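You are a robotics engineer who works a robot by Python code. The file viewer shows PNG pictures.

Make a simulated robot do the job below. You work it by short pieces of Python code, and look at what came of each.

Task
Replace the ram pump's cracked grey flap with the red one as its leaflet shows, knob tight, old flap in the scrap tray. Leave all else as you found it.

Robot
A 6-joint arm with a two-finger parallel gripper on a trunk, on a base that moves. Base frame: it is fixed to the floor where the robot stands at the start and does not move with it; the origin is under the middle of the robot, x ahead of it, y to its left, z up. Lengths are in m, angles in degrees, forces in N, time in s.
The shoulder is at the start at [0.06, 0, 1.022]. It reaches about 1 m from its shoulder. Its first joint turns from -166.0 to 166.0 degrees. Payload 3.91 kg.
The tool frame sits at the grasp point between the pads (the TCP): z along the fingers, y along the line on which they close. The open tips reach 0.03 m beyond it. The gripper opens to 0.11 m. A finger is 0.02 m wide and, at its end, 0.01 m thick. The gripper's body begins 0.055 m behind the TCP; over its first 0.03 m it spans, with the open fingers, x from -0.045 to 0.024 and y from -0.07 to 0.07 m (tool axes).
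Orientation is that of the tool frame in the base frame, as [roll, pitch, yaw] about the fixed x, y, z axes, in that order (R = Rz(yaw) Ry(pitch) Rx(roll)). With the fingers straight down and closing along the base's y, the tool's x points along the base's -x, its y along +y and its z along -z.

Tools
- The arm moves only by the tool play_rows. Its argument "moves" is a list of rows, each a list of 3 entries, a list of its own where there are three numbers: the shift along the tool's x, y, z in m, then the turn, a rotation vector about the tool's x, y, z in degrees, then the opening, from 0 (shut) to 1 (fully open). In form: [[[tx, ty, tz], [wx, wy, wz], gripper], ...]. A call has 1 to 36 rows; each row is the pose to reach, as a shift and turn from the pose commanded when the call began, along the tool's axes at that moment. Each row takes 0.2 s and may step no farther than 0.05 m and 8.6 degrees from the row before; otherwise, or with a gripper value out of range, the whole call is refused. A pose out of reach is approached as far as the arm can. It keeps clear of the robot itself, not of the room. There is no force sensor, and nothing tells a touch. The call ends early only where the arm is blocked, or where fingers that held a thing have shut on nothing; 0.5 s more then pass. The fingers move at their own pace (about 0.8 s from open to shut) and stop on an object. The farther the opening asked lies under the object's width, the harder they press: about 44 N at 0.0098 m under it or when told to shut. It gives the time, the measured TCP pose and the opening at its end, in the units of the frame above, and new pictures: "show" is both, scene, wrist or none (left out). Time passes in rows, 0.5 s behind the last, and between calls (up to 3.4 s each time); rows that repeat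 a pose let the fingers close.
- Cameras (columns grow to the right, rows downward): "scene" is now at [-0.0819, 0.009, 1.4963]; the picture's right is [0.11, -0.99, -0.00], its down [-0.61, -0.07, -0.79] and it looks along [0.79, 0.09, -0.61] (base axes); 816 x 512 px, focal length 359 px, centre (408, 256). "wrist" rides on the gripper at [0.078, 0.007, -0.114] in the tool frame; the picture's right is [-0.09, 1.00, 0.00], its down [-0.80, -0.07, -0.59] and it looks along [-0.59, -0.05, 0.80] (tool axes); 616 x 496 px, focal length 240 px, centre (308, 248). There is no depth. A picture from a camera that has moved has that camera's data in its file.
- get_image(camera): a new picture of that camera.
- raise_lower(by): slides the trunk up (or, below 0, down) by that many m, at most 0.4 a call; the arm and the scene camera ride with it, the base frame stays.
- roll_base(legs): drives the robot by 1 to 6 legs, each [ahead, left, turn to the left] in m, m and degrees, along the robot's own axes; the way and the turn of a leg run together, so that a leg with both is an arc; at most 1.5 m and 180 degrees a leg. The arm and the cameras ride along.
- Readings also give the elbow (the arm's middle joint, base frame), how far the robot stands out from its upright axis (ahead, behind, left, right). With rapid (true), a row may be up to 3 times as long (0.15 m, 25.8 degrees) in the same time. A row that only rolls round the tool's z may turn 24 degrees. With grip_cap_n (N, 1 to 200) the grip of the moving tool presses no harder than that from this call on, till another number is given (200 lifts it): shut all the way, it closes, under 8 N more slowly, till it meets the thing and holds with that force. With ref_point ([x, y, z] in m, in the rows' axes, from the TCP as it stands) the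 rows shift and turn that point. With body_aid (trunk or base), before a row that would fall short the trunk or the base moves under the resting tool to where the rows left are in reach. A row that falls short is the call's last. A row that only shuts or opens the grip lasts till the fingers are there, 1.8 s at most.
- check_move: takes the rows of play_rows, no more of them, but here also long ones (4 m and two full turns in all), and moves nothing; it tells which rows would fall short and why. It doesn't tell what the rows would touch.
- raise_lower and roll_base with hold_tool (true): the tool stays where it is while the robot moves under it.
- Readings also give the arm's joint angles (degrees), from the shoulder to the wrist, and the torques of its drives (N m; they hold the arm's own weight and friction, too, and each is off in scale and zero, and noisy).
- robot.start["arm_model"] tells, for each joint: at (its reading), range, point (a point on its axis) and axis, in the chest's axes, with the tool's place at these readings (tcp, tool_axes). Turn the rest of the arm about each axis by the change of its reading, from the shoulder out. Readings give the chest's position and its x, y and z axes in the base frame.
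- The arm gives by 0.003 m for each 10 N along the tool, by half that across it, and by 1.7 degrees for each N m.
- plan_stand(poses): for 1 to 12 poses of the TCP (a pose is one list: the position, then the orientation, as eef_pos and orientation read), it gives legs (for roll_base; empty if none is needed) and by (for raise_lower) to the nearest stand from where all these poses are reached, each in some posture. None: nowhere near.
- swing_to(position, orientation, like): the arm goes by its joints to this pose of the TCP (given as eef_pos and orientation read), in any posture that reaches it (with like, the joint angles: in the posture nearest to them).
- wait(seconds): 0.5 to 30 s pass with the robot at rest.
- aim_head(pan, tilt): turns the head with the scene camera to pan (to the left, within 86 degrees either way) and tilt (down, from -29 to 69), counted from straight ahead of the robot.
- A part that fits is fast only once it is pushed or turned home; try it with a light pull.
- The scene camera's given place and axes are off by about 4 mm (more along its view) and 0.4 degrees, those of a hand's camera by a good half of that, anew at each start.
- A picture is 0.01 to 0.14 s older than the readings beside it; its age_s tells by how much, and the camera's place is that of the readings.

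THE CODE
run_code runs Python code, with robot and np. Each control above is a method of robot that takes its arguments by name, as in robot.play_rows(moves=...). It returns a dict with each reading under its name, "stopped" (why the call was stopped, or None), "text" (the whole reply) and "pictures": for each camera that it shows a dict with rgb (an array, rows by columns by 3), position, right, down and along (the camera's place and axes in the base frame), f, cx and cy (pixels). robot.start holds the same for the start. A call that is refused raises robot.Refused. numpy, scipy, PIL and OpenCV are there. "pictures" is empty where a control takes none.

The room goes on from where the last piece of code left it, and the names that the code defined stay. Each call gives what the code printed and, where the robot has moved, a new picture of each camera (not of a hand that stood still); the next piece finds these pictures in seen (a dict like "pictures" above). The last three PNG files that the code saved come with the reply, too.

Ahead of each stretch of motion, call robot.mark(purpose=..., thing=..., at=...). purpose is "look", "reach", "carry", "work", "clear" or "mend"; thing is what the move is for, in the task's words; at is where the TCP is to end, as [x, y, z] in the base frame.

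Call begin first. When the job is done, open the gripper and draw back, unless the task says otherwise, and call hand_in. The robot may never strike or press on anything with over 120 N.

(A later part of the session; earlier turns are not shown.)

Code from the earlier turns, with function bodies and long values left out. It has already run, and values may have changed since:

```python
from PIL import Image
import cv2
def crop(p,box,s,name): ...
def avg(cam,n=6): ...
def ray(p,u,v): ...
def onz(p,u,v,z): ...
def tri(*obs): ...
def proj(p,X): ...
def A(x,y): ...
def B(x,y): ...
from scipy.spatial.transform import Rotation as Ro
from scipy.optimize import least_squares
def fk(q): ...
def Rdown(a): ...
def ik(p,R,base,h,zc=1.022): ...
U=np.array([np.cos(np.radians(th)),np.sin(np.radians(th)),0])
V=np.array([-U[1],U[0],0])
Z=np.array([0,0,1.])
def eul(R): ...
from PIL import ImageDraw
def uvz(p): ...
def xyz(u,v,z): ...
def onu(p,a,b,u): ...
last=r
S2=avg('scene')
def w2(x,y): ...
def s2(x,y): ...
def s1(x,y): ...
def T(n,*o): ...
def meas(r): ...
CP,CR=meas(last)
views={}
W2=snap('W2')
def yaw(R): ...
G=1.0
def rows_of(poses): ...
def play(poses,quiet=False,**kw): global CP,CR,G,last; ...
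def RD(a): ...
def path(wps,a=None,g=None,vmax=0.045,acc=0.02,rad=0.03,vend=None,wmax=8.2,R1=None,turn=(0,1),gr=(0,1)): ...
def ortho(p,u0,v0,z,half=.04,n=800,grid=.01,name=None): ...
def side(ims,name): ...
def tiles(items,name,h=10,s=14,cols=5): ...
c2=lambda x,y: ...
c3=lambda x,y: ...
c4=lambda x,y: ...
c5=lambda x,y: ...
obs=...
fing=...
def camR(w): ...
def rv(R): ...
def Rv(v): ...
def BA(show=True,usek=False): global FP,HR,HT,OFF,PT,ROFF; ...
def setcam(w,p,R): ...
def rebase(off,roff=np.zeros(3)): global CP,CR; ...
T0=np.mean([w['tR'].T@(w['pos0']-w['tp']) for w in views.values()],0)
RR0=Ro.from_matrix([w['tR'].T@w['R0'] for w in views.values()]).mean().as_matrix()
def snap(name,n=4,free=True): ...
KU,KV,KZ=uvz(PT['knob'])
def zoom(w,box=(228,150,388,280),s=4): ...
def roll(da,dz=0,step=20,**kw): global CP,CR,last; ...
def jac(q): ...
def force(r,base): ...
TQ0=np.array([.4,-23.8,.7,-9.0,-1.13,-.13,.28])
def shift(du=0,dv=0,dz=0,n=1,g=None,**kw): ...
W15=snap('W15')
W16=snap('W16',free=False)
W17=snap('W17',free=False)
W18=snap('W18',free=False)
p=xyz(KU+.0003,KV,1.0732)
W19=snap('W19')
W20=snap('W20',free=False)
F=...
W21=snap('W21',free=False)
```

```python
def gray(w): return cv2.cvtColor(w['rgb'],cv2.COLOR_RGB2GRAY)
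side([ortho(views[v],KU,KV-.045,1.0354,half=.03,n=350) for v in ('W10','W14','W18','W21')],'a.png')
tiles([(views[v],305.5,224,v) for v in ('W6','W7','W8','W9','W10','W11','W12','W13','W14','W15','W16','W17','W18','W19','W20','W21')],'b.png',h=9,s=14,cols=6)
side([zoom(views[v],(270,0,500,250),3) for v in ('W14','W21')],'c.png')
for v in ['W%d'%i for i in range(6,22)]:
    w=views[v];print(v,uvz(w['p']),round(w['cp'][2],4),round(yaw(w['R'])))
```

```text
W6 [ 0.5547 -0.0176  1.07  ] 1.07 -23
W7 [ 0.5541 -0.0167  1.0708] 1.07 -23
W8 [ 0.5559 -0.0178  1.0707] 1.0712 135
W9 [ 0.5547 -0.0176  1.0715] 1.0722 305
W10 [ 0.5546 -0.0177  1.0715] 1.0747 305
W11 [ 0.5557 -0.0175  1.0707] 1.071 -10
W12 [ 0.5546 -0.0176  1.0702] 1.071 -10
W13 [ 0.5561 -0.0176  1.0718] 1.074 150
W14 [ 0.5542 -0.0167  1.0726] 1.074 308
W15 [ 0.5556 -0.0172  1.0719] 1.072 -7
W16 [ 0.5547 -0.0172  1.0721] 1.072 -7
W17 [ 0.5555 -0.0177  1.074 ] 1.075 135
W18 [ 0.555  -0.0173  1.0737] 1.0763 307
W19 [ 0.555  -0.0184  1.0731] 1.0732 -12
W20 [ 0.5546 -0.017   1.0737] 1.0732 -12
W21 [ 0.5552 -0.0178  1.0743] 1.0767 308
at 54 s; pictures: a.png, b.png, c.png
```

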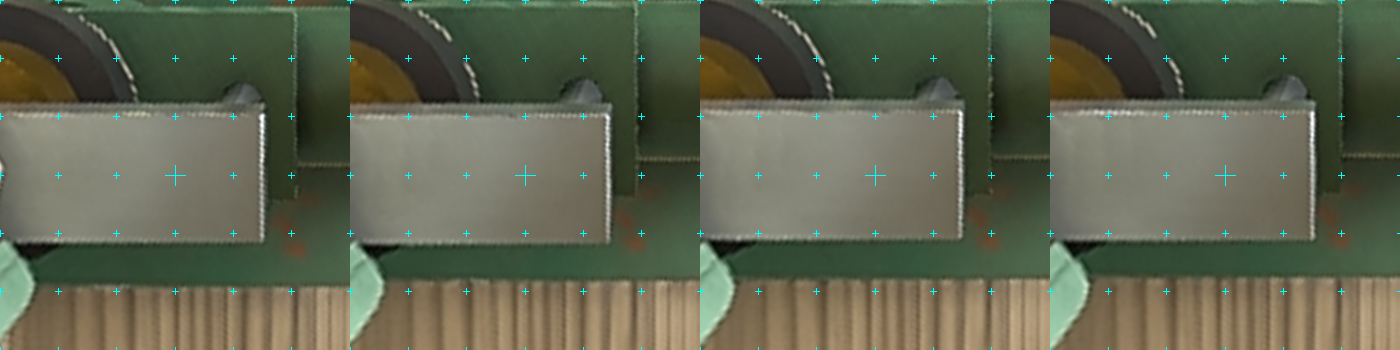

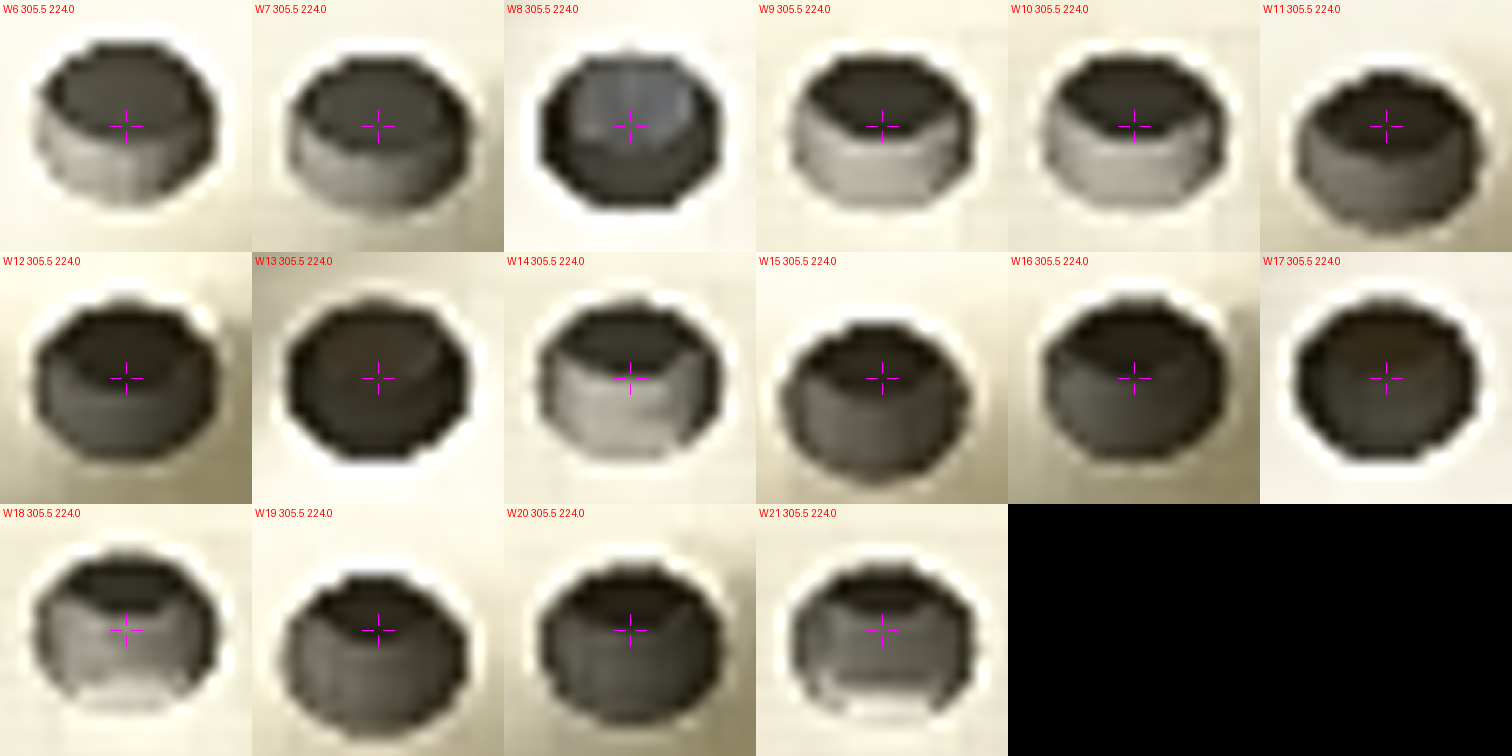

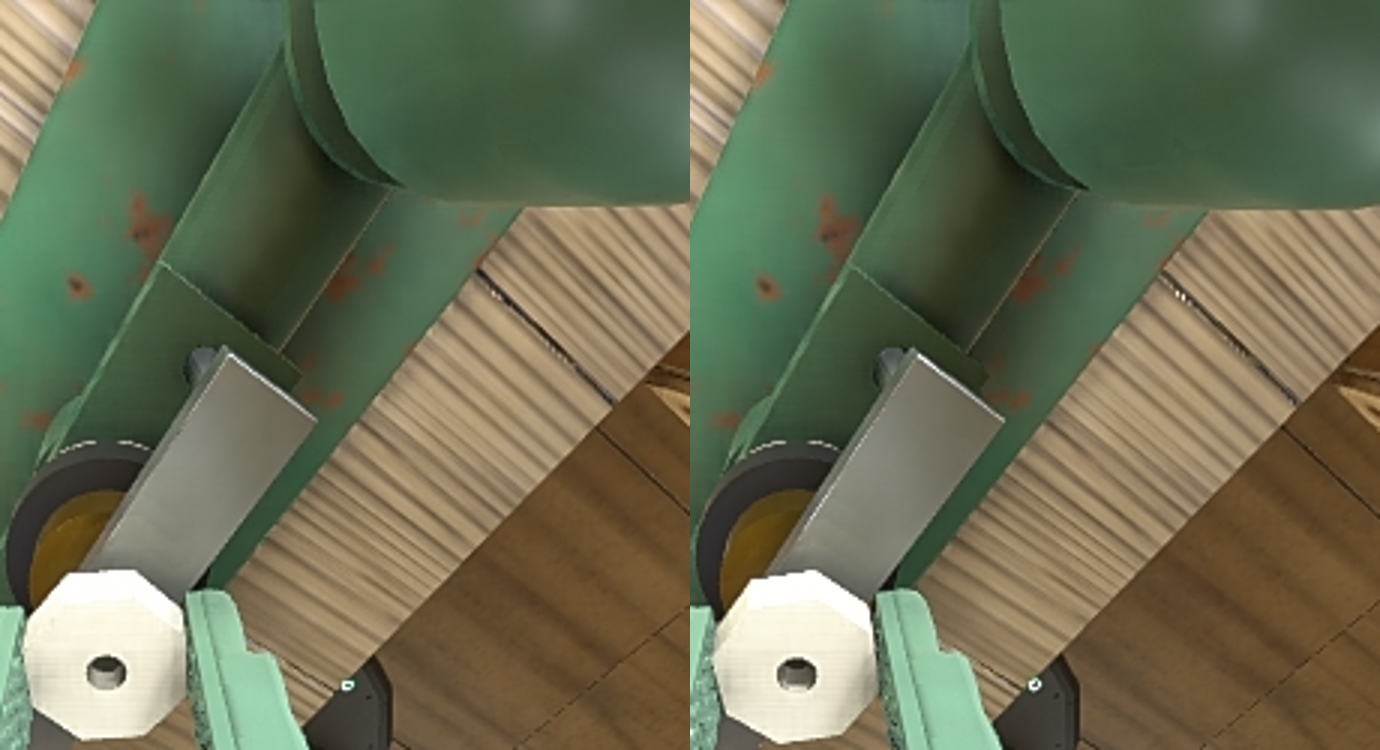

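```python
def octo(w,z,ang,name=None,R=.0184,n=600,half=.03):
    c=uvz(onz(w,305.6,224.5,z));im=ortho(w,c[0],c[1],z,half=half,n=n,grid=0);d=ImageDraw.Draw(im)
    pts=[(n/2-R*np.sin(t)/half*n/2,n/2-R*np.cos(t)/half*n/2) for t in np.radians(ang+22.5+45*np.arange(9))];d.line(pts,fill=(255,0,0));return im
side([octo(W21,1.0592,308),octo(W21,1.0592,316)],'a.png')
```

```text
at 54 s; pictures: a.png
```

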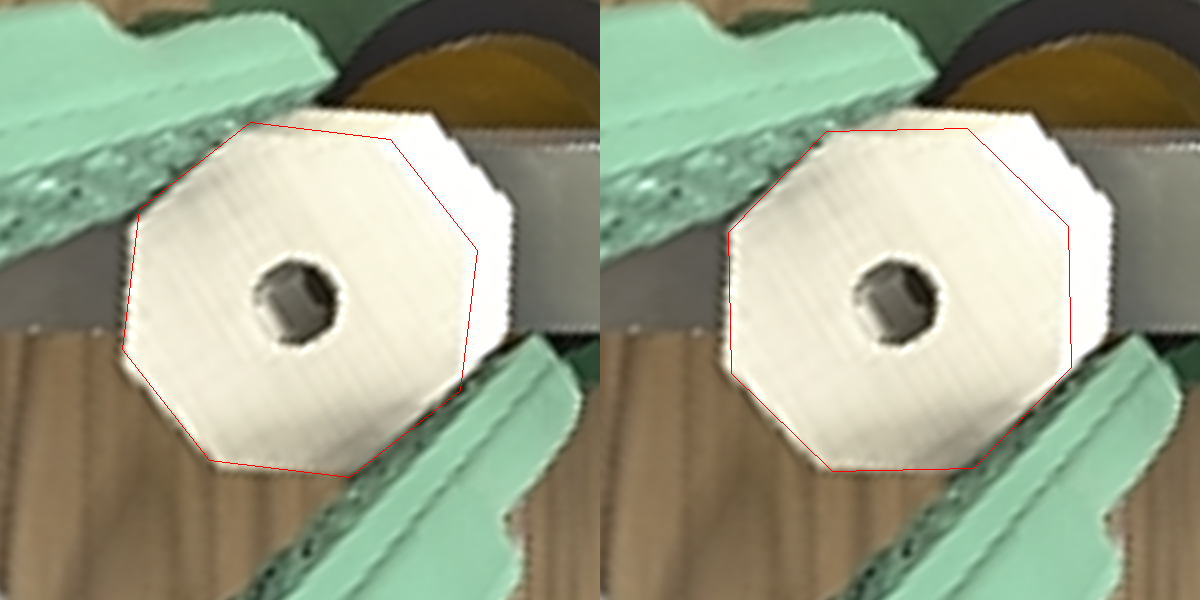

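```python
turned=1279
def cycle(z,back,f1,f2,tag):
    global turned
    p=xyz(KU,KV,z)
    play([(p,CR,0.),(p,CR,.45)],quiet=True)
    roll(-back,step=23.5)
    a=snap(tag+'a')
    play([(CP,CR,0.)]);print(force(last,TQ0))
    b=snap(tag+'b',free=False)
    roll(f1,.003);turned+=f1;F=force(last,TQ0);print(F)
    if F[2]<-3:
        roll(f2,.0005);turned+=f2;F=force(last,TQ0);print(F)
    c=snap(tag+'c',free=False)
    side([zoom(a,s=3),zoom(b,s=3),zoom(c,s=3)],'a.png');print('turned',turned)
    tiles([(w,305.5,224,'') for w in (W21,a,b,c)],'b.png',h=9)
cycle(1.0742,309,150,160,'K5')
```

```text
t 58.9 uvz [ 0.5547 -0.017   1.0745] yaw -1.0 err mm [-0.3  0.5  0.3] rot [-0.  -0.1  0. ] w 0.0497 J7 142.2 tq [0.97, -23.01, 0.94, -9.67, -1.11, -0.04, 0.33]
t 59.6 uvz [ 0.556  -0.0179  1.0749] yaw -1.3 err mm [ 0.9 -0.4  0.7] rot [ 0.2 -0.  -0.3] w 0.0335 J7 142.4 tq [0.11, -24.13, 0.77, -8.14, -1.08, 0.38, 0.35]
[ 1.6 -1.7 -0.2]
t 62.0 uvz [ 0.5553 -0.0183  1.0751] yaw 149.0 err mm [ 0.2 -0.8 -2.1] rot [-0.  0.  0.] w 0.0335 J7 -7.6 tq [0.32, -27.21, 0.77, -11.85, -1.43, -0.03, 0.28]
[-0.2 -0.5 -6.7]
t 64.3 uvz [ 0.5546 -0.0177  1.0772] yaw 309.1 err mm [-0.5 -0.2 -0.5] rot [-0.17 -0.27  0.1 ] w 0.0335 J7 -168.0 tq [1.31, -24.07, 0.68, -8.95, -1.21, 0.0, 0.34]
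[ 0.9  0.1 -0.2]
turned 1589
at 64 s; pictures: scene, wrist, a.png, b.png
```

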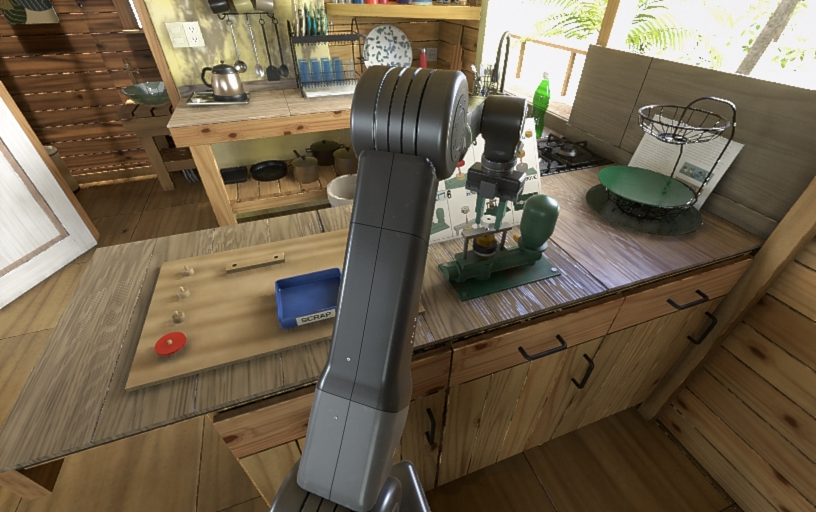

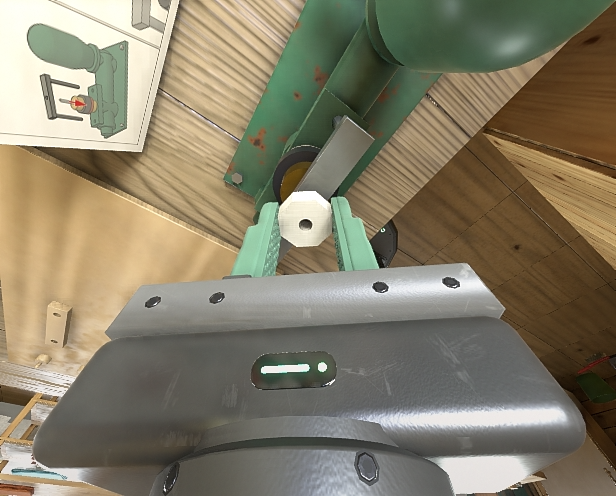

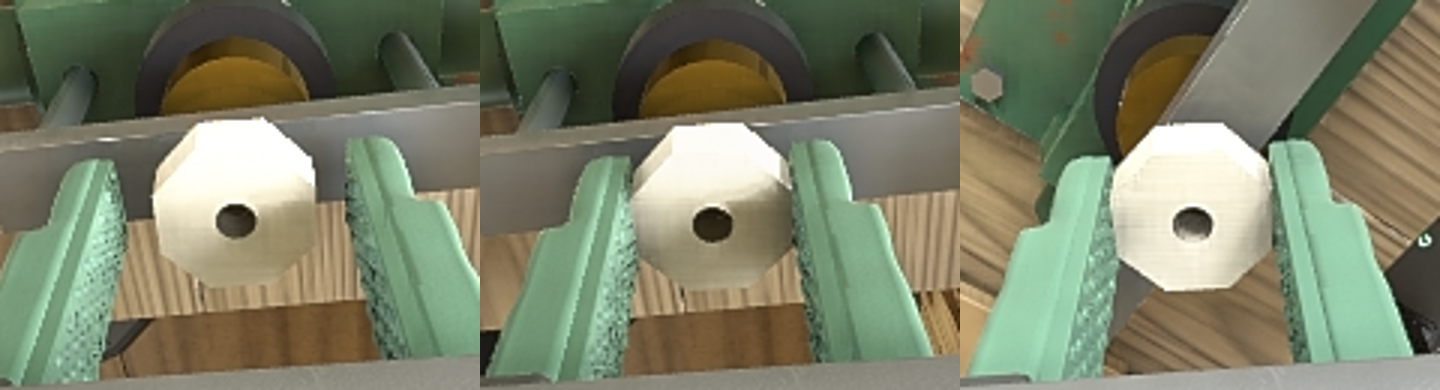

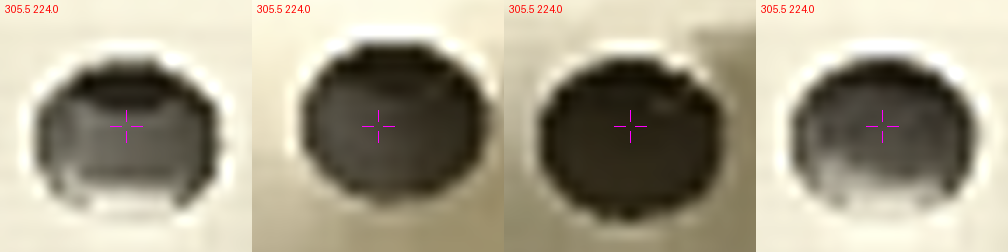

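```python
S3=avg('scene',8)
crop(S3,(140,240,300,370),7,'a.png')
K5=views['K5c']
crop(K5,(20,290,110,380),10,'b.png')
print(uvz(tri((W2,466+207/7,160+760/7),(K5,54,340))[0]))
for n in ('knob','boltNL','boltFL','barNL'): print(n,proj(S2,PT[n]))
print(s2(470,293)[1:],s2(283,868)[1:],s2(125,636)[1:],s2(290,412)[1:])
```

```text
[0.776  0.5594 0.9155]
knob [488.307  224.2732]
boltNL [465.1919 295.3084]
boltFL [445.5396 266.9172]
barNL [465.8957 239.348 ]
(488.75, 221.625) (465.375, 293.5) (445.625, 264.5) (466.25, 236.5)
at 64 s; pictures: a.png, b.png
```

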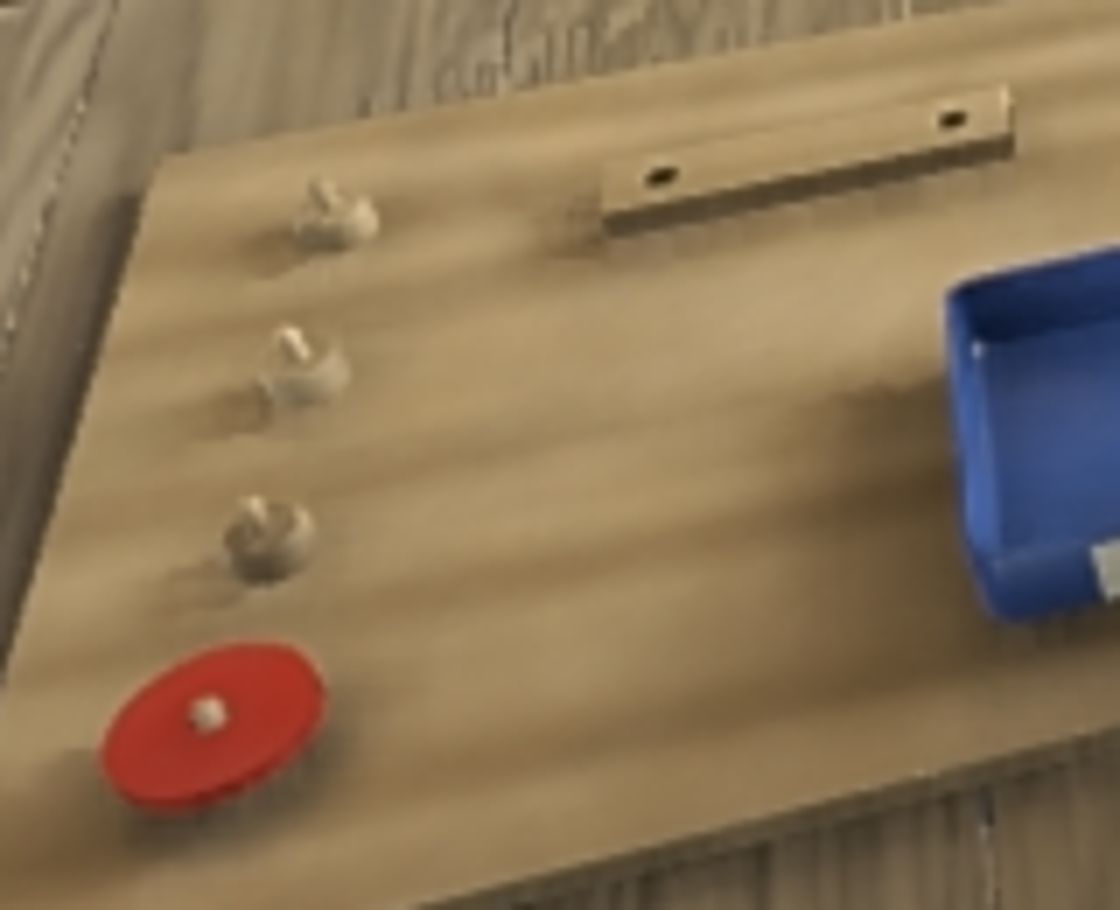

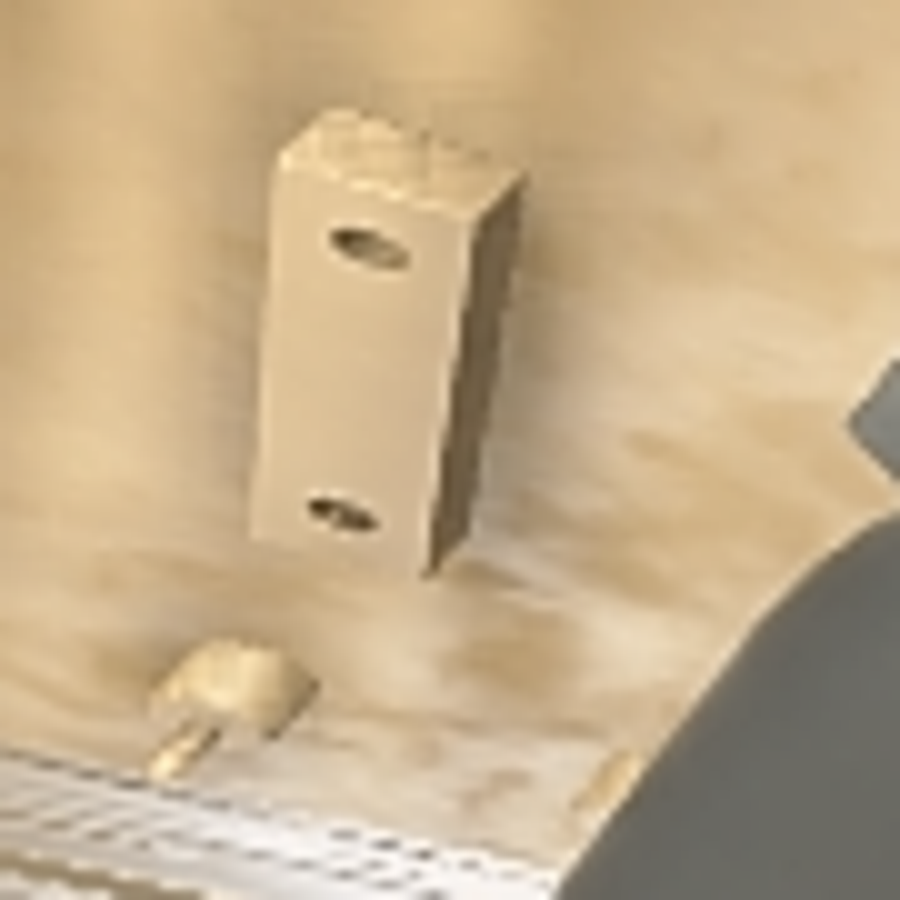

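```python
def opatch(p,X,half,res=.0004):
    n=int(round(2*half/res));c=uvz(X);return np.array(ortho(p,*c,half=n*res/2,n=n,grid=0)).astype(np.float32)
def match(ref,uv,z,w,half=.01,search=.004,res=.0004,chan=None):
    X=onz(ref,*uv,z);q=proj(w,X)
    if (X-w['position'])@w['along']<.03 or not(12<q[0]<604 and 12<q[1]<484): return None
    a=opatch(ref,X,half,res);b=opatch(w,X,half+search,res)
    if chan is not None: a=a@np.float32(chan);b=b@np.float32(chan)
    m=cv2.matchTemplate(b,a,cv2.TM_CCOEFF_NORMED);i,j=np.unravel_index(m.argmax(),m.shape)
    if not(0<i<m.shape[0]-1 and 0<j<m.shape[1]-1): return None
    pk=lambda l,c,r:.5*(l-r)/(l-2*c+r)
    di=i+pk(*m[i-1:i+2,j])-(m.shape[0]-1)/2;dj=j+pk(*m[i,j-1:j+2])-(m.shape[1]-1)/2
    return tuple(proj(w,X-U*di*res-V*dj*res)),float(m.max())
obs['boltNR']={'W8':(192.5,233),'W13':(166.5,203.5)}
its=[]
for n,ref,z,h in [('boltFL','W4',.907,.011),('boltNL','W3',.907,.011),('rust','W4',.9028,.014),('rust2','W4',.9028,.008),('boltNR','W8',.907,.011)]:
    for v in ('W6','W8','W9','W11','W13','W14','W15','W17','W18','K5a','K5c'):
        m=match(views[ref],obs[n][ref],z,views[v])
        if m and m[1]>.85: obs[n][v]=m[0];its.append((views[v],*m[0],n+v))
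for v in ('W8','W9','W13','W14','W17','W18','K5c','W6','W11','W15','K5a'):
    obs['knob'][v]={'W8':(305.5,224.4),'W9':(305.55,224.45),'W13':(305.5,224.2),'W14':(305.5,224.2),'W17':(305.5,224.2),'W18':(305.55,224.2),'K5c':(305.55,224.8),'W6':(305.5,223.8),'W11':(305.6,225.9),'W15':(305.1,225.8),'K5a':(306.6,223.7)}[v]
tiles(its,'a.png',h=9,s=8,cols=10)
BA()
def intool(u,v,z):
    d=HR@np.array([(u-308)/239.7,(v-248)/239.7,1]);return HT+d*(z-HT[2])/d[2]
print('held hole',intool(305.55,224.8,.015))
S3c=dict(S3);S3c['cy']=256-2.4;S3c['cx']=408.25
def s3(x,y): return (S3c,140+x/7,240+y/7)
T('restL',(W2,466+207/7,160+760/7),(K5,54.2,341.4),s3(662,176))
T('restR',(K5,57,314.8),s3(952,119))
T('peg3',(W2,466+640/7,160+818/7),(K5,36,367),s3(318,187))
T('peg2',(W2,466+828/7,160+561/7),s3(288,335))
print(uvz(onz(*s3(252,505),.934)),uvz(onz(*s3(207,708),.934)))
```

```text
cost 121.60658854092424 dt mm [ 0.4585  0.7334 -0.8457] [0.4716 0.258  1.7545] dr [-0.1088  0.1581  0.1798] off [-0.0404  0.2775 -0.0716] [-0.0302  0.0078 -0.1227] fing [-0.4028  0.7067  0.4737] k -1.1153893989114185e-08
rms 0.4670528065662759 {('knob', 'W5'): [0.2, 1.2], ('knob', 'W17'): [0.3, -1.1], ('knob', 'K5c'): [-0.2, -4.6], ('knob', 'W6'): [-0.0, 1.6], ('knob', 'K5a'): [-0.3, -1.3], ('blockFL', 'W3'): [0.8, -0.3]}
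boltNL [0.5001 0.0525 0.9071] [0.3 0.3 2. ]
boltFL [0.6101 0.0526 0.9074] [0.2 0.3 1.9]
knob [ 0.5551 -0.0173  1.0565] [0.2 0.1 1.8]
barNL [0.5442 0.0422 1.0352] [0.3 0.4 1.9]
barFL [0.5656 0.0427 1.0358] [0.3 0.3 1.8]
rust [0.6086 0.0039 0.9029] [0.2 0.3 2.1]
rust2 [ 0.5951 -0.0594  0.9028] [0.3 0.3 2.3]
blockFL [0.5789 0.0465 0.9635] [0.3 0.3 1.9]
boardNR [0.4803 0.1608 0.9036] [0.5 0.4 2.2]
leafBL [0.7154 0.0895 0.8998] [0.6 0.7 2.2]
boltNR [ 0.5004 -0.1902  0.9143] [ 4.2  7.8 10.7]
held hole [0.0001 0.     0.015 ]
restL [0.7732 0.5569 0.9189] [0.0004, 0.0007, 0.0011]
restR [0.7725 0.4573 0.9188] [0.0007, 0.0007]
peg3 [0.7949 0.6671 0.9286] [0.0008, 0.0002, 0.0008]
peg2 [0.7145 0.6671 0.929 ] [0.001, 0.001]
[0.6311 0.6659 0.934 ] [0.5512 0.6671 0.934 ]
at 64 s; pictures: a.png
```

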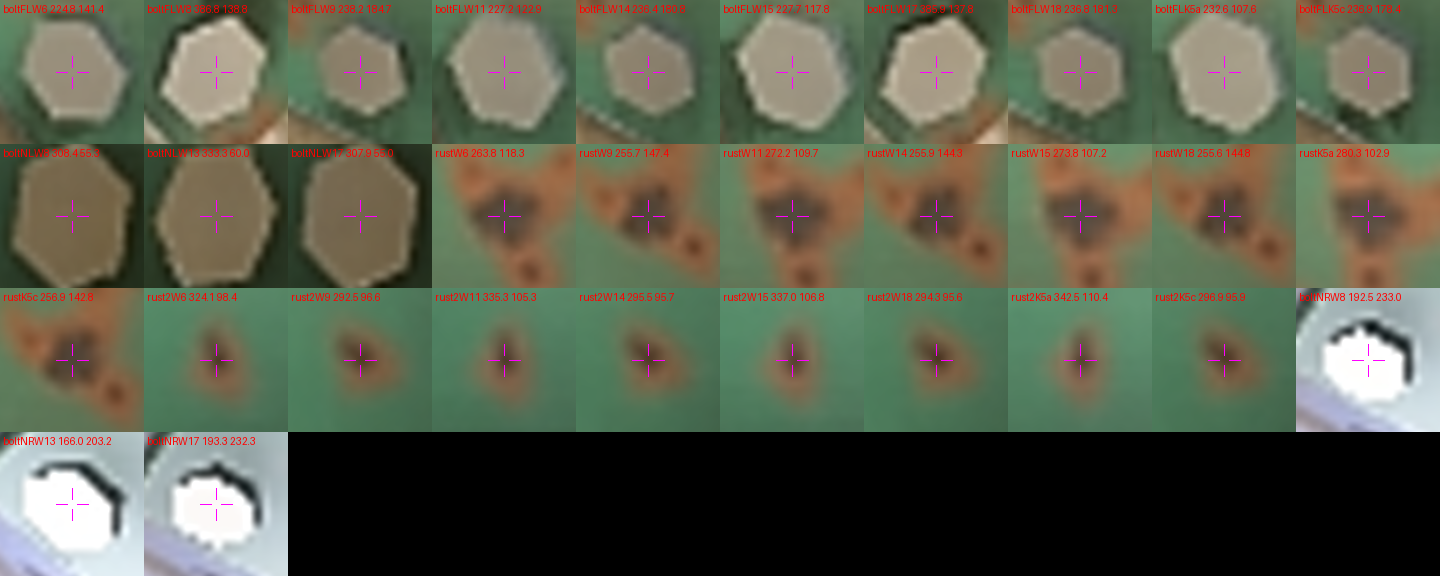

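```python
DZ={('knob',v):a*1.25e-3/360 for v,a in dict(W8=157,W9=327,W11=327,W13=487,W14=645,W15=645,W17=787,W18=959,K5a=1279).items()}
del obs['knob']['K5c'];del obs['boltNR']
def BA(obs=obs,show=True,fix=False,cmd_sd=.0005):
    global HT,HR,OFF,ROFF,FP
    vs=sorted({v for o in obs.values() for v in o});pn=list(obs);t0=T0;R0=RR0
    X0=np.array([tri(*[(views[v],*uv) for v,uv in obs[n].items()])[0] for n in pn]);H0=(HT,HR)
    def un(x):
        ht,hr=H0 if fix else (t0+x[:3],R0@Rv(x[3:6]));ps={v:(views[v]['tp']+x[16+6*i:19+6*i],Rv(x[19+6*i:22+6*i])@views[v]['tR']) for i,v in enumerate(vs)}
        return ht,hr,ps,X0+x[16+6*len(vs):].reshape(-1,3)
    d=np.radians
    def pr(Xt,ht,hr):
        c=hr.T@(Xt-ht);return np.array([308,248])+239.7*c[:2]/c[2]
    def f(x,parts=False):
        ht,hr,ps,X=un(x);r=[x[:3]/.003,x[3:6]/d(.3),x[6:9]/.002,x[9:12]/d(.3),x[12:15]/np.array([.001,.0007,.002]),[x[15]/1e-3]];ro={}
        for v in vs:
            w=views[v];p,R=ps[v]
            r+=[(p-w['tp'])/.0005,rv(R@w['tR'].T)/d(.12),(p+R@t0-w['pos0'])/.0005,rv(R@R0@w['R0'].T)/d(.1)]
            if not w.get('nocmd'): r+=[(p-w['cp']-x[6:9])/cmd_sd,(rv(R@w['cR'].T)-x[9:12])/d(.12)]
        for i,n in enumerate(pn):
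            for v,uv in obs[n].items():
                p,R=ps[v];e=pr(R.T@(X[i]+Z*DZ.get((n,v),0)-p),ht,hr)-uv;ro[n,v]=e;r.append(e/.35)
        if not fix:
          for j,(v,wd,sx,sy,a,b) in enumerate(fing):
            e=pr(np.array([sx*(.01+x[12]),sy*(wd/2+x[13]),.03+x[14]]),ht,hr)-(a,b);ro['f',j]=e;r.append(e/np.array([.5,.8]))
        return ro if parts else np.concatenate(r)
    s=least_squares(f,np.zeros(16+6*len(vs)+3*len(pn)),x_scale=1e-3,loss='soft_l1',f_scale=1.5);x=s.x
    HT,HR,ps,X=un(x);PT.update(zip(pn,X));OFF=x[6:9];ROFF=x[9:12];sd=np.sqrt(np.diag(np.linalg.inv(s.jac.T@s.jac)))
    for v in vs: setcam(views[v],*ps[v])
    if show:
        print('cost',s.cost,'dt mm',x[:3]*1e3,'dr',np.degrees(x[3:6]),'off',uvz(OFF)*1e3,uvz(np.degrees(ROFF)))
        ro=f(x,True);print('rms',np.sqrt(np.mean(np.square(list(ro.values())))),{k:e.round(1).tolist() for k,e in ro.items() if np.abs(e).max()>.8})
        for i,n in enumerate(pn): print(n,uvz(PT[n]),(sd[16+6*len(vs)+3*i:][:3]*1e3).round(1))
        print({v:(uvz(views[v]['p']-views[v]['cp'])*1e3).round(1).tolist() for v in vs})
BA()
print('held hole',intool(305.55,224.8,.015))
KU,KV,KZ=uvz(PT['knob'])
robot.mark(purpose="carry",thing="knob",at=xyz(.795,.667,.95).tolist())
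c=uvz(CP)
up=[(CP+Z*z,CR,0.) for z in (.003,.008,.015)]
def chain(first,*a,**k):
    global CP,CR,G
    sv=(CP,CR,G);CP,CR,G=first[-1]
    try: return first+path(*a,**k)
    finally: CP,CR,G=sv
play(chain(up,[(c[0],c[1],1.125),(.58,.14,1.12),(.735,.535,1.03)],a=225,turn=(.03,1)))
P1=snap('P1')
Image.fromarray(P1['rgb']).crop((0,0,616,320)).resize((1232,640),Image.BICUBIC).save('a.png')
```

```text
cost 78.4474457570451 dt mm [ 0.0307  1.1728 -1.4086] dr [-0.1642  0.2001  0.1114] off [-0.1256  0.119   0.0174] [-0.0149  0.032  -0.1002]
rms 0.19204541584780077 {('blockFL', 'W3'): [0.8, -0.2]}
boltNL [0.5    0.0524 0.9072] [0.3 0.3 2. ]
boltFL [0.6101 0.0527 0.9077] [0.2 0.3 2. ]
knob [ 0.5552 -0.0175  1.0552] [0.2 0.2 1.8]
barNL [0.5442 0.0422 1.0355] [0.3 0.3 1.9]
barFL [0.5657 0.0426 1.036 ] [0.3 0.3 1.8]
rust [0.6086 0.0039 0.9031] [0.2 0.3 2.1]
rust2 [ 0.5952 -0.0594  0.9032] [0.3 0.3 2.2]
blockFL [0.579  0.0465 0.9638] [0.3 0.3 1.9]
boardNR [0.4802 0.1608 0.9039] [0.5 0.4 2.1]
leafBL [0.7155 0.0897 0.9   ] [0.5 0.7 2.1]
{'K5a': [-0.6, 0.6, 0.5], 'K5c': [-0.8, 0.5, -0.0], 'W11': [0.2, 0.0, -0.2], 'W13': [0.5, -0.3, -2.3], 'W14': [-0.7, 0.5, -1.6], 'W15': [0.1, -0.2, -0.1], 'W17': [0.1, -0.1, -1.2], 'W18': [-0.5, 0.3, -2.6], 'W2': [0.2, 0.4, -0.4], 'W3': [-0.4, -0.0, 0.1], 'W4': [-0.4, -0.5, 0.3], 'W5': [0.2, 0.2, -0.1], 'W6': [-0.6, 0.4, 0.1], 'W8': [0.6, -0.1, -0.4], 'W9': [-0.2, 0.2, -0.8]}
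held hole [ 0.0002 -0.0001  0.015 ]
t 69.2 uvz [0.7364 0.5348 1.0289] yaw 225.0 err mm [ 1.4 -0.2 -1.1] rot [-0.14 -0.14 -0.  ] w 0.0335 J7 -27.7 tq [0.79, -24.4, 0.41, -8.56, -1.21, -0.11, 0.23]
at 69 s; pictures: scene, wrist, a.png
```

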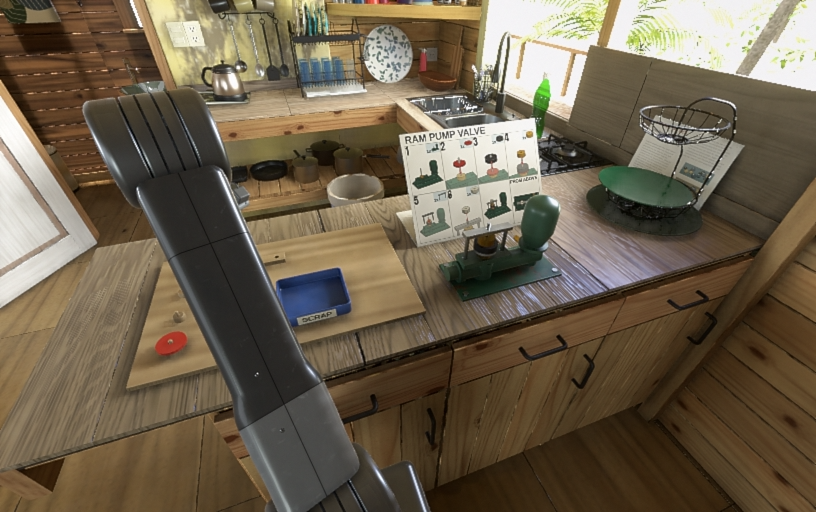

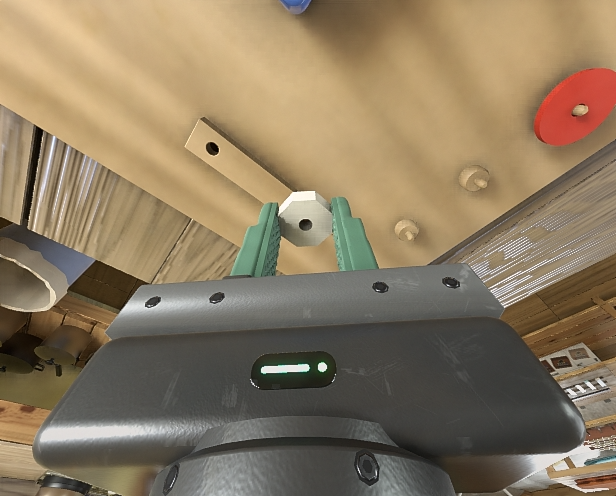

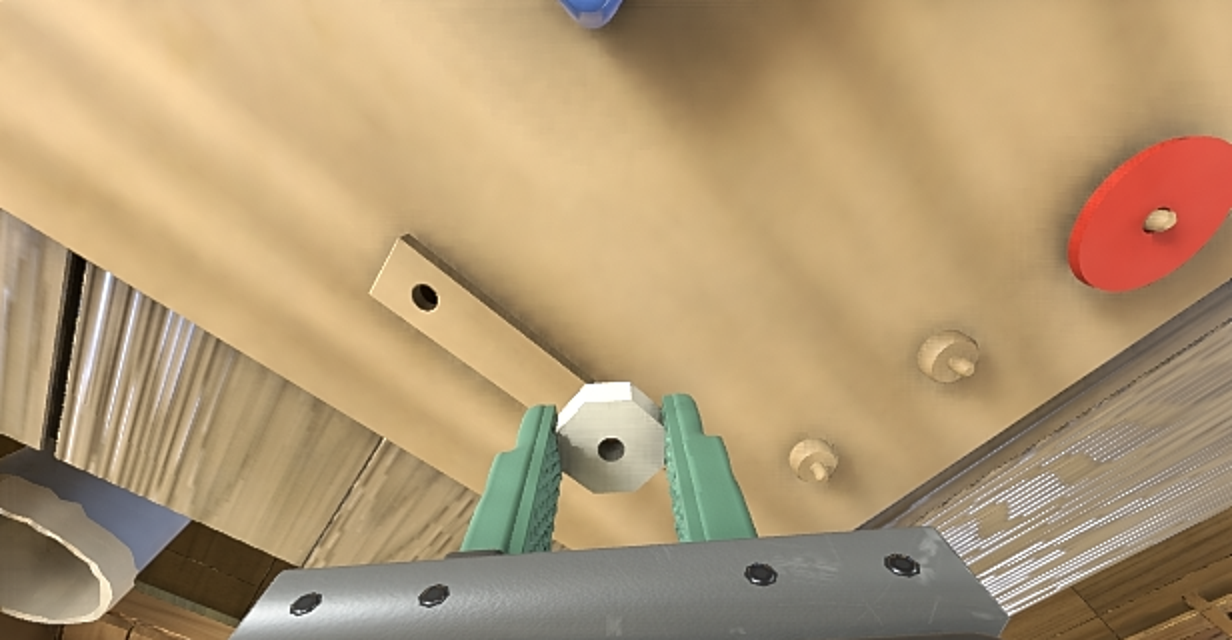

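```python
play(path([(.795,.667,1.022)]))
P2=snap('P2')
Image.fromarray(P2['rgb']).crop((0,0,616,320)).resize((1232,640),Image.BICUBIC).save('a.png')
pegs={'p0':(.555,.667),'p1':(.635,.667),'p2':(.715,.667),'p3':(.795,.667)}
tiles([(w,*proj(w,xyz(*pegs[n],.926)),n+v) for v,w in (('P1',P1),('P2',P2)) for n in pegs],'b.png',h=20,s=9,cols=4)
```

```text
t 71.0 uvz [0.7951 0.666  1.0212] yaw 225.0 err mm [ 0.1 -1.  -0.8] rot [-0.14 -0.14 -0.  ] w 0.0335 J7 -19.1 tq [0.51, -30.27, 0.66, -9.39, -1.1, -0.18, 0.26]
at 71 s; pictures: scene, wrist, a.png, b.png
```

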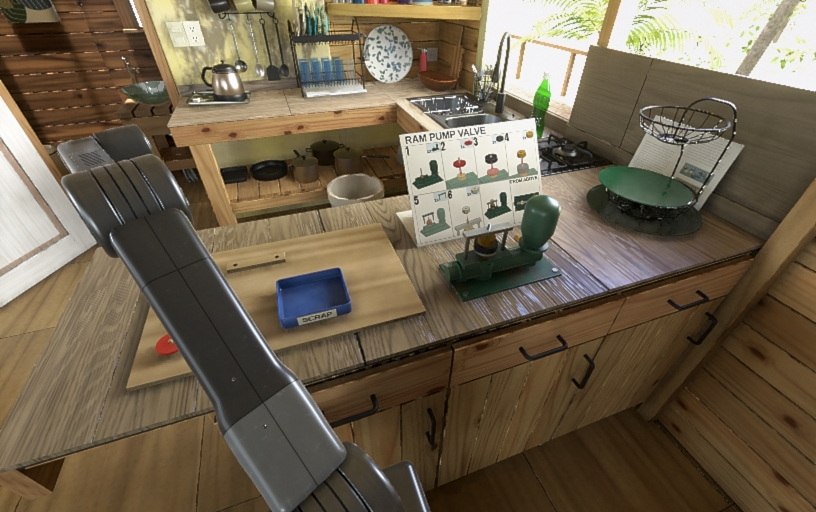

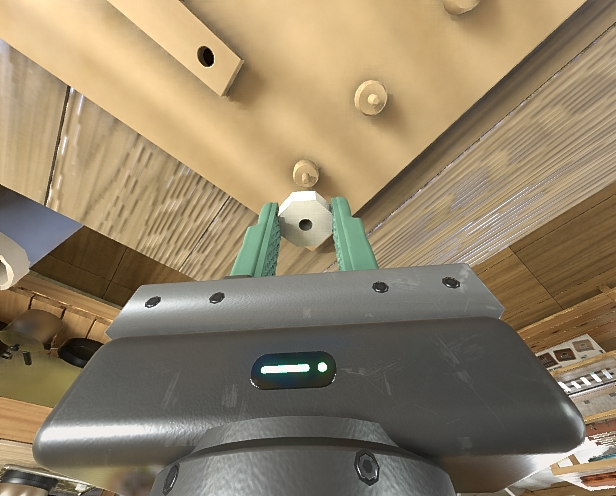

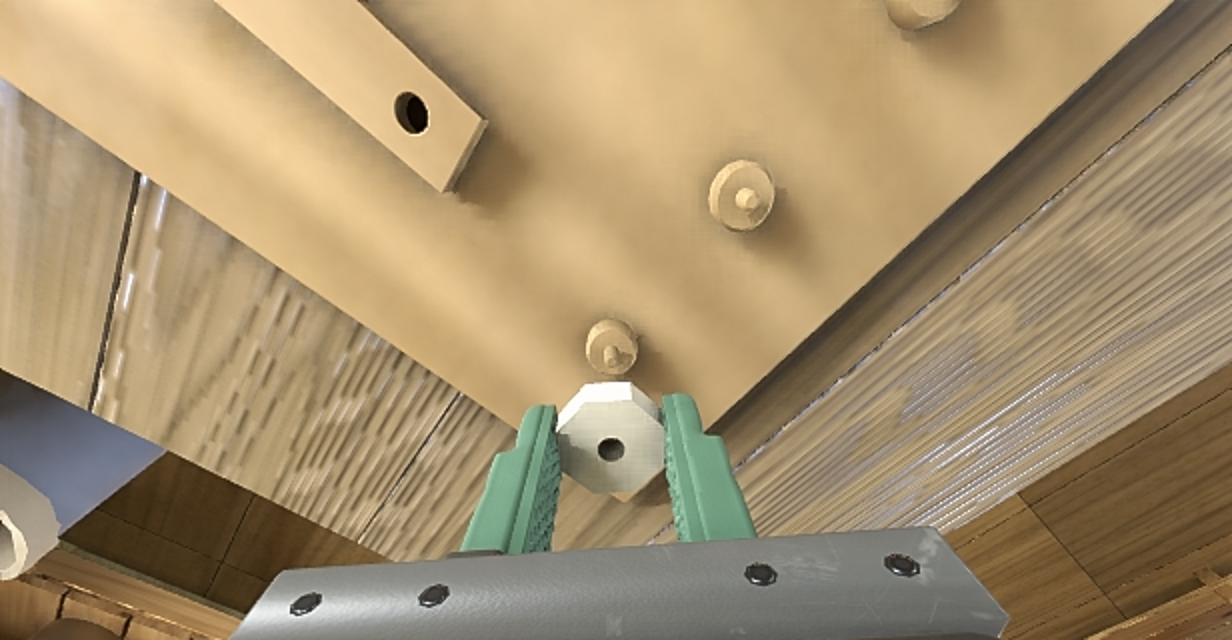

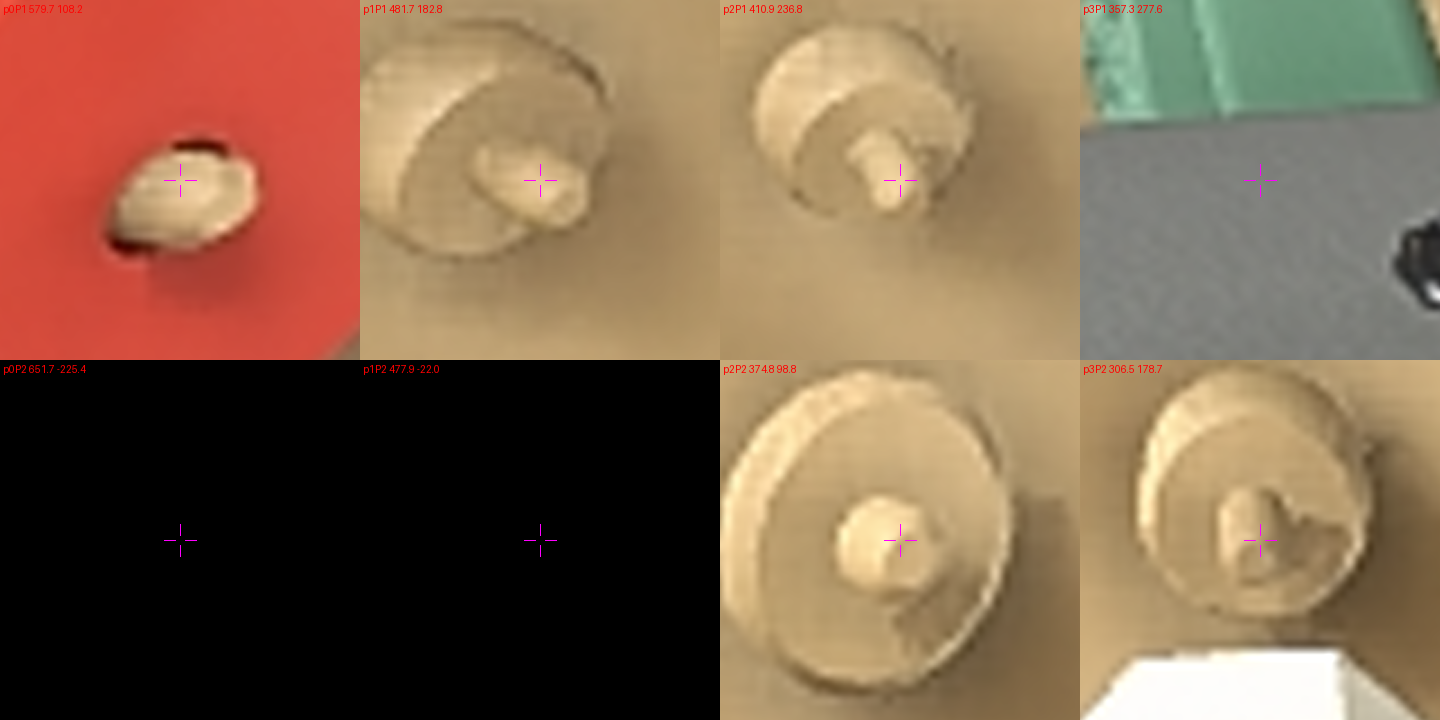

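```python
def oc(w,u,v,z,rs=(),half=.016,n=400,extra=(),enh=True):
    im=ortho(w,u,v,z,half=half,n=n,grid=0)
    if enh:
        a=np.array(im).astype(float);lo,hi=np.percentile(a,[.5,99.5],axis=(0,1));im=Image.fromarray(np.clip((a-lo)/(hi-lo+1)*255,0,255).astype(np.uint8))
    d=ImageDraw.Draw(im);s=n/2/half
    def dots(cu,cv,cz,r,col):
        for t in np.radians(np.arange(0,360,12)):
            X=uvz(onz(w,*proj(w,xyz(cu+r*np.cos(t),cv+r*np.sin(t),cz)),z));x=n/2-(X[1]-v)*s;y=n/2-(X[0]-u)*s;d.ellipse([x-1,y-1,x+1,y+1],fill=col)
    for r in rs: dots(u,v,z,r,(255,0,0))
    for zz,r in extra: dots(u,v,zz,r,(0,90,255))
    d.line([n/2-5,n/2,n/2+5,n/2],fill=(255,0,0));d.line([n/2,n/2-5,n/2,n/2+5],fill=(255,0,0));return im
def grid(ims,cols,name):
    w,h=ims[0].size;W=Image.new('RGB',(w*cols,h*((len(ims)-1)//cols+1)))
    for i,m in enumerate(ims): W.paste(m,(i%cols*w,i//cols*h))
    W.save(name)
T('ped2',(P1,410.9+(881-900)/9,236.8+(152-180)/9),(P2,374.8+(886-900)/9,98.8+(543-540)/9))
T('tip2',(P1,410.9+(910-900)/9,236.8+(195-180)/9),(P2,374.8+(908-900)/9,98.8+(552-540)/9))
T('restL',(W2,466+207/7,160+760/7),(K5,54.2,341.4),(P2,205.8,56.5))
T('restR',(K5,57,314.8),(P1,212.5,148.7))
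grid([oc(w,*pegs[n],.9175,[.011,.0035],extra=[(.9295,.002)]) for w,n in((P1,'p1'),(P1,'p2'),(W2,'p2'),(P2,'p2'),(P2,'p3'),(W2,'p3'))],3,'a.png')
print(uvz(P1['p']-P1['cp']),uvz(P2['p']-P2['cp']))
```

```text
ped2 [0.7153 0.668  0.9184] [0.0001, 0.0001]
tip2 [0.7152 0.6676 0.9285] [0.0001, 0.0001]
restL [0.7732 0.5573 0.9189] [0.0005, 0.0009, 0.0013]
restR [0.7721 0.457  0.9196] [0.0007, 0.0007]
[ 0.001   0.0001 -0.0003] [-0.     -0.0004 -0.0002]
at 71 s; pictures: a.png
```

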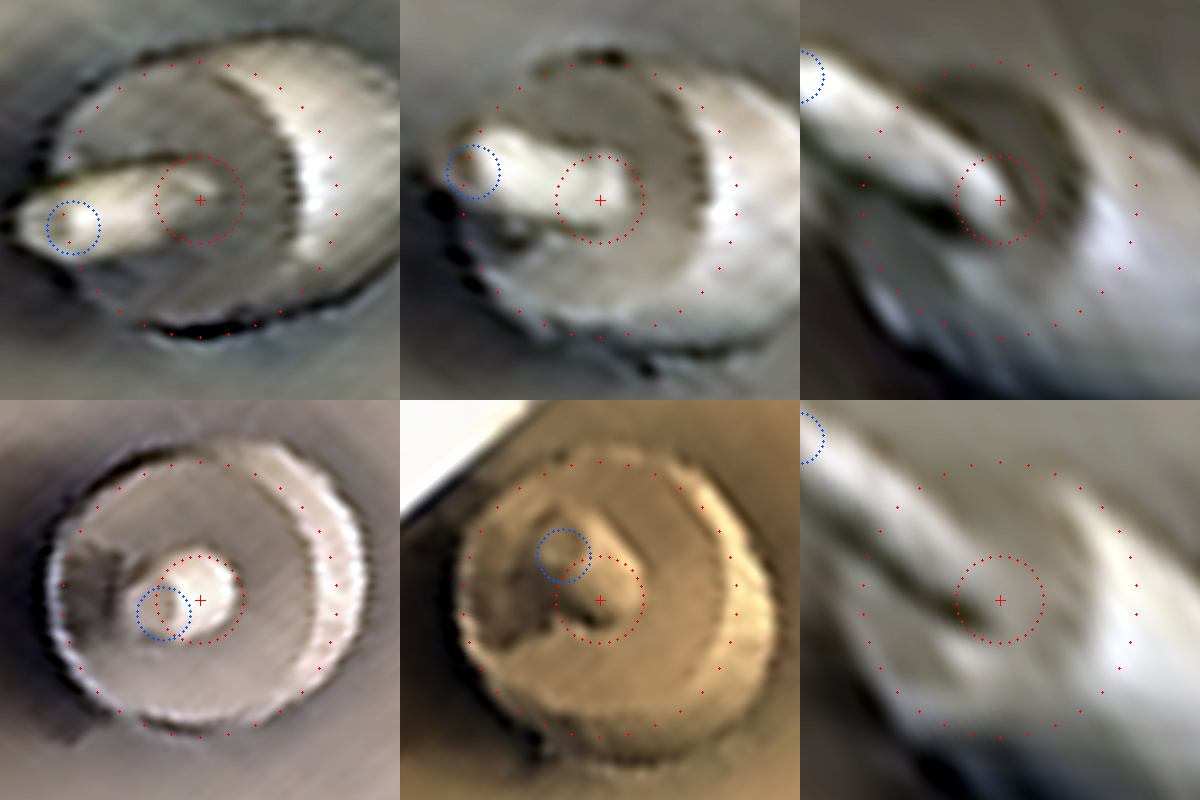

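```python
pegs={'p0':(.5555,.668),'p1':(.6355,.668),'p2':(.7153,.6679),'p3':(.7955,.6677)}
def vert(u,v,zs,g=None,R=None): return [(xyz(u,v,z),CR if R is None else R,G if g is None else g) for z in zs]
def dev(w):
    R=Ro.from_matrix([w['tR'],w['R0']@RR0.T]).mean().as_matrix();p=(w['tp']+w['pos0']-R@T0)/2
    return (uvz(p-w['cp'])*1e3).round(1)
play(vert(*pegs['p3'],[1.014,.998,.982,.971,.965,.960,.956,.9527]))
P3=snap('P3',free=False);print(dev(P3))
side([zoom(P2),zoom(P3)],'a.png')
```

```text
t 72.8 uvz [0.7958 0.6676 0.9527] yaw 225.0 err mm [ 0.3 -0.1  0. ] rot [-0.21 -0.07  0.  ] w 0.0335 J7 -19.0 tq [0.76, -30.34, 0.62, -9.89, -1.13, -0.22, 0.22]
[ 0.2  0.2 -0.2]
at 73 s; pictures: scene, wrist, a.png
```

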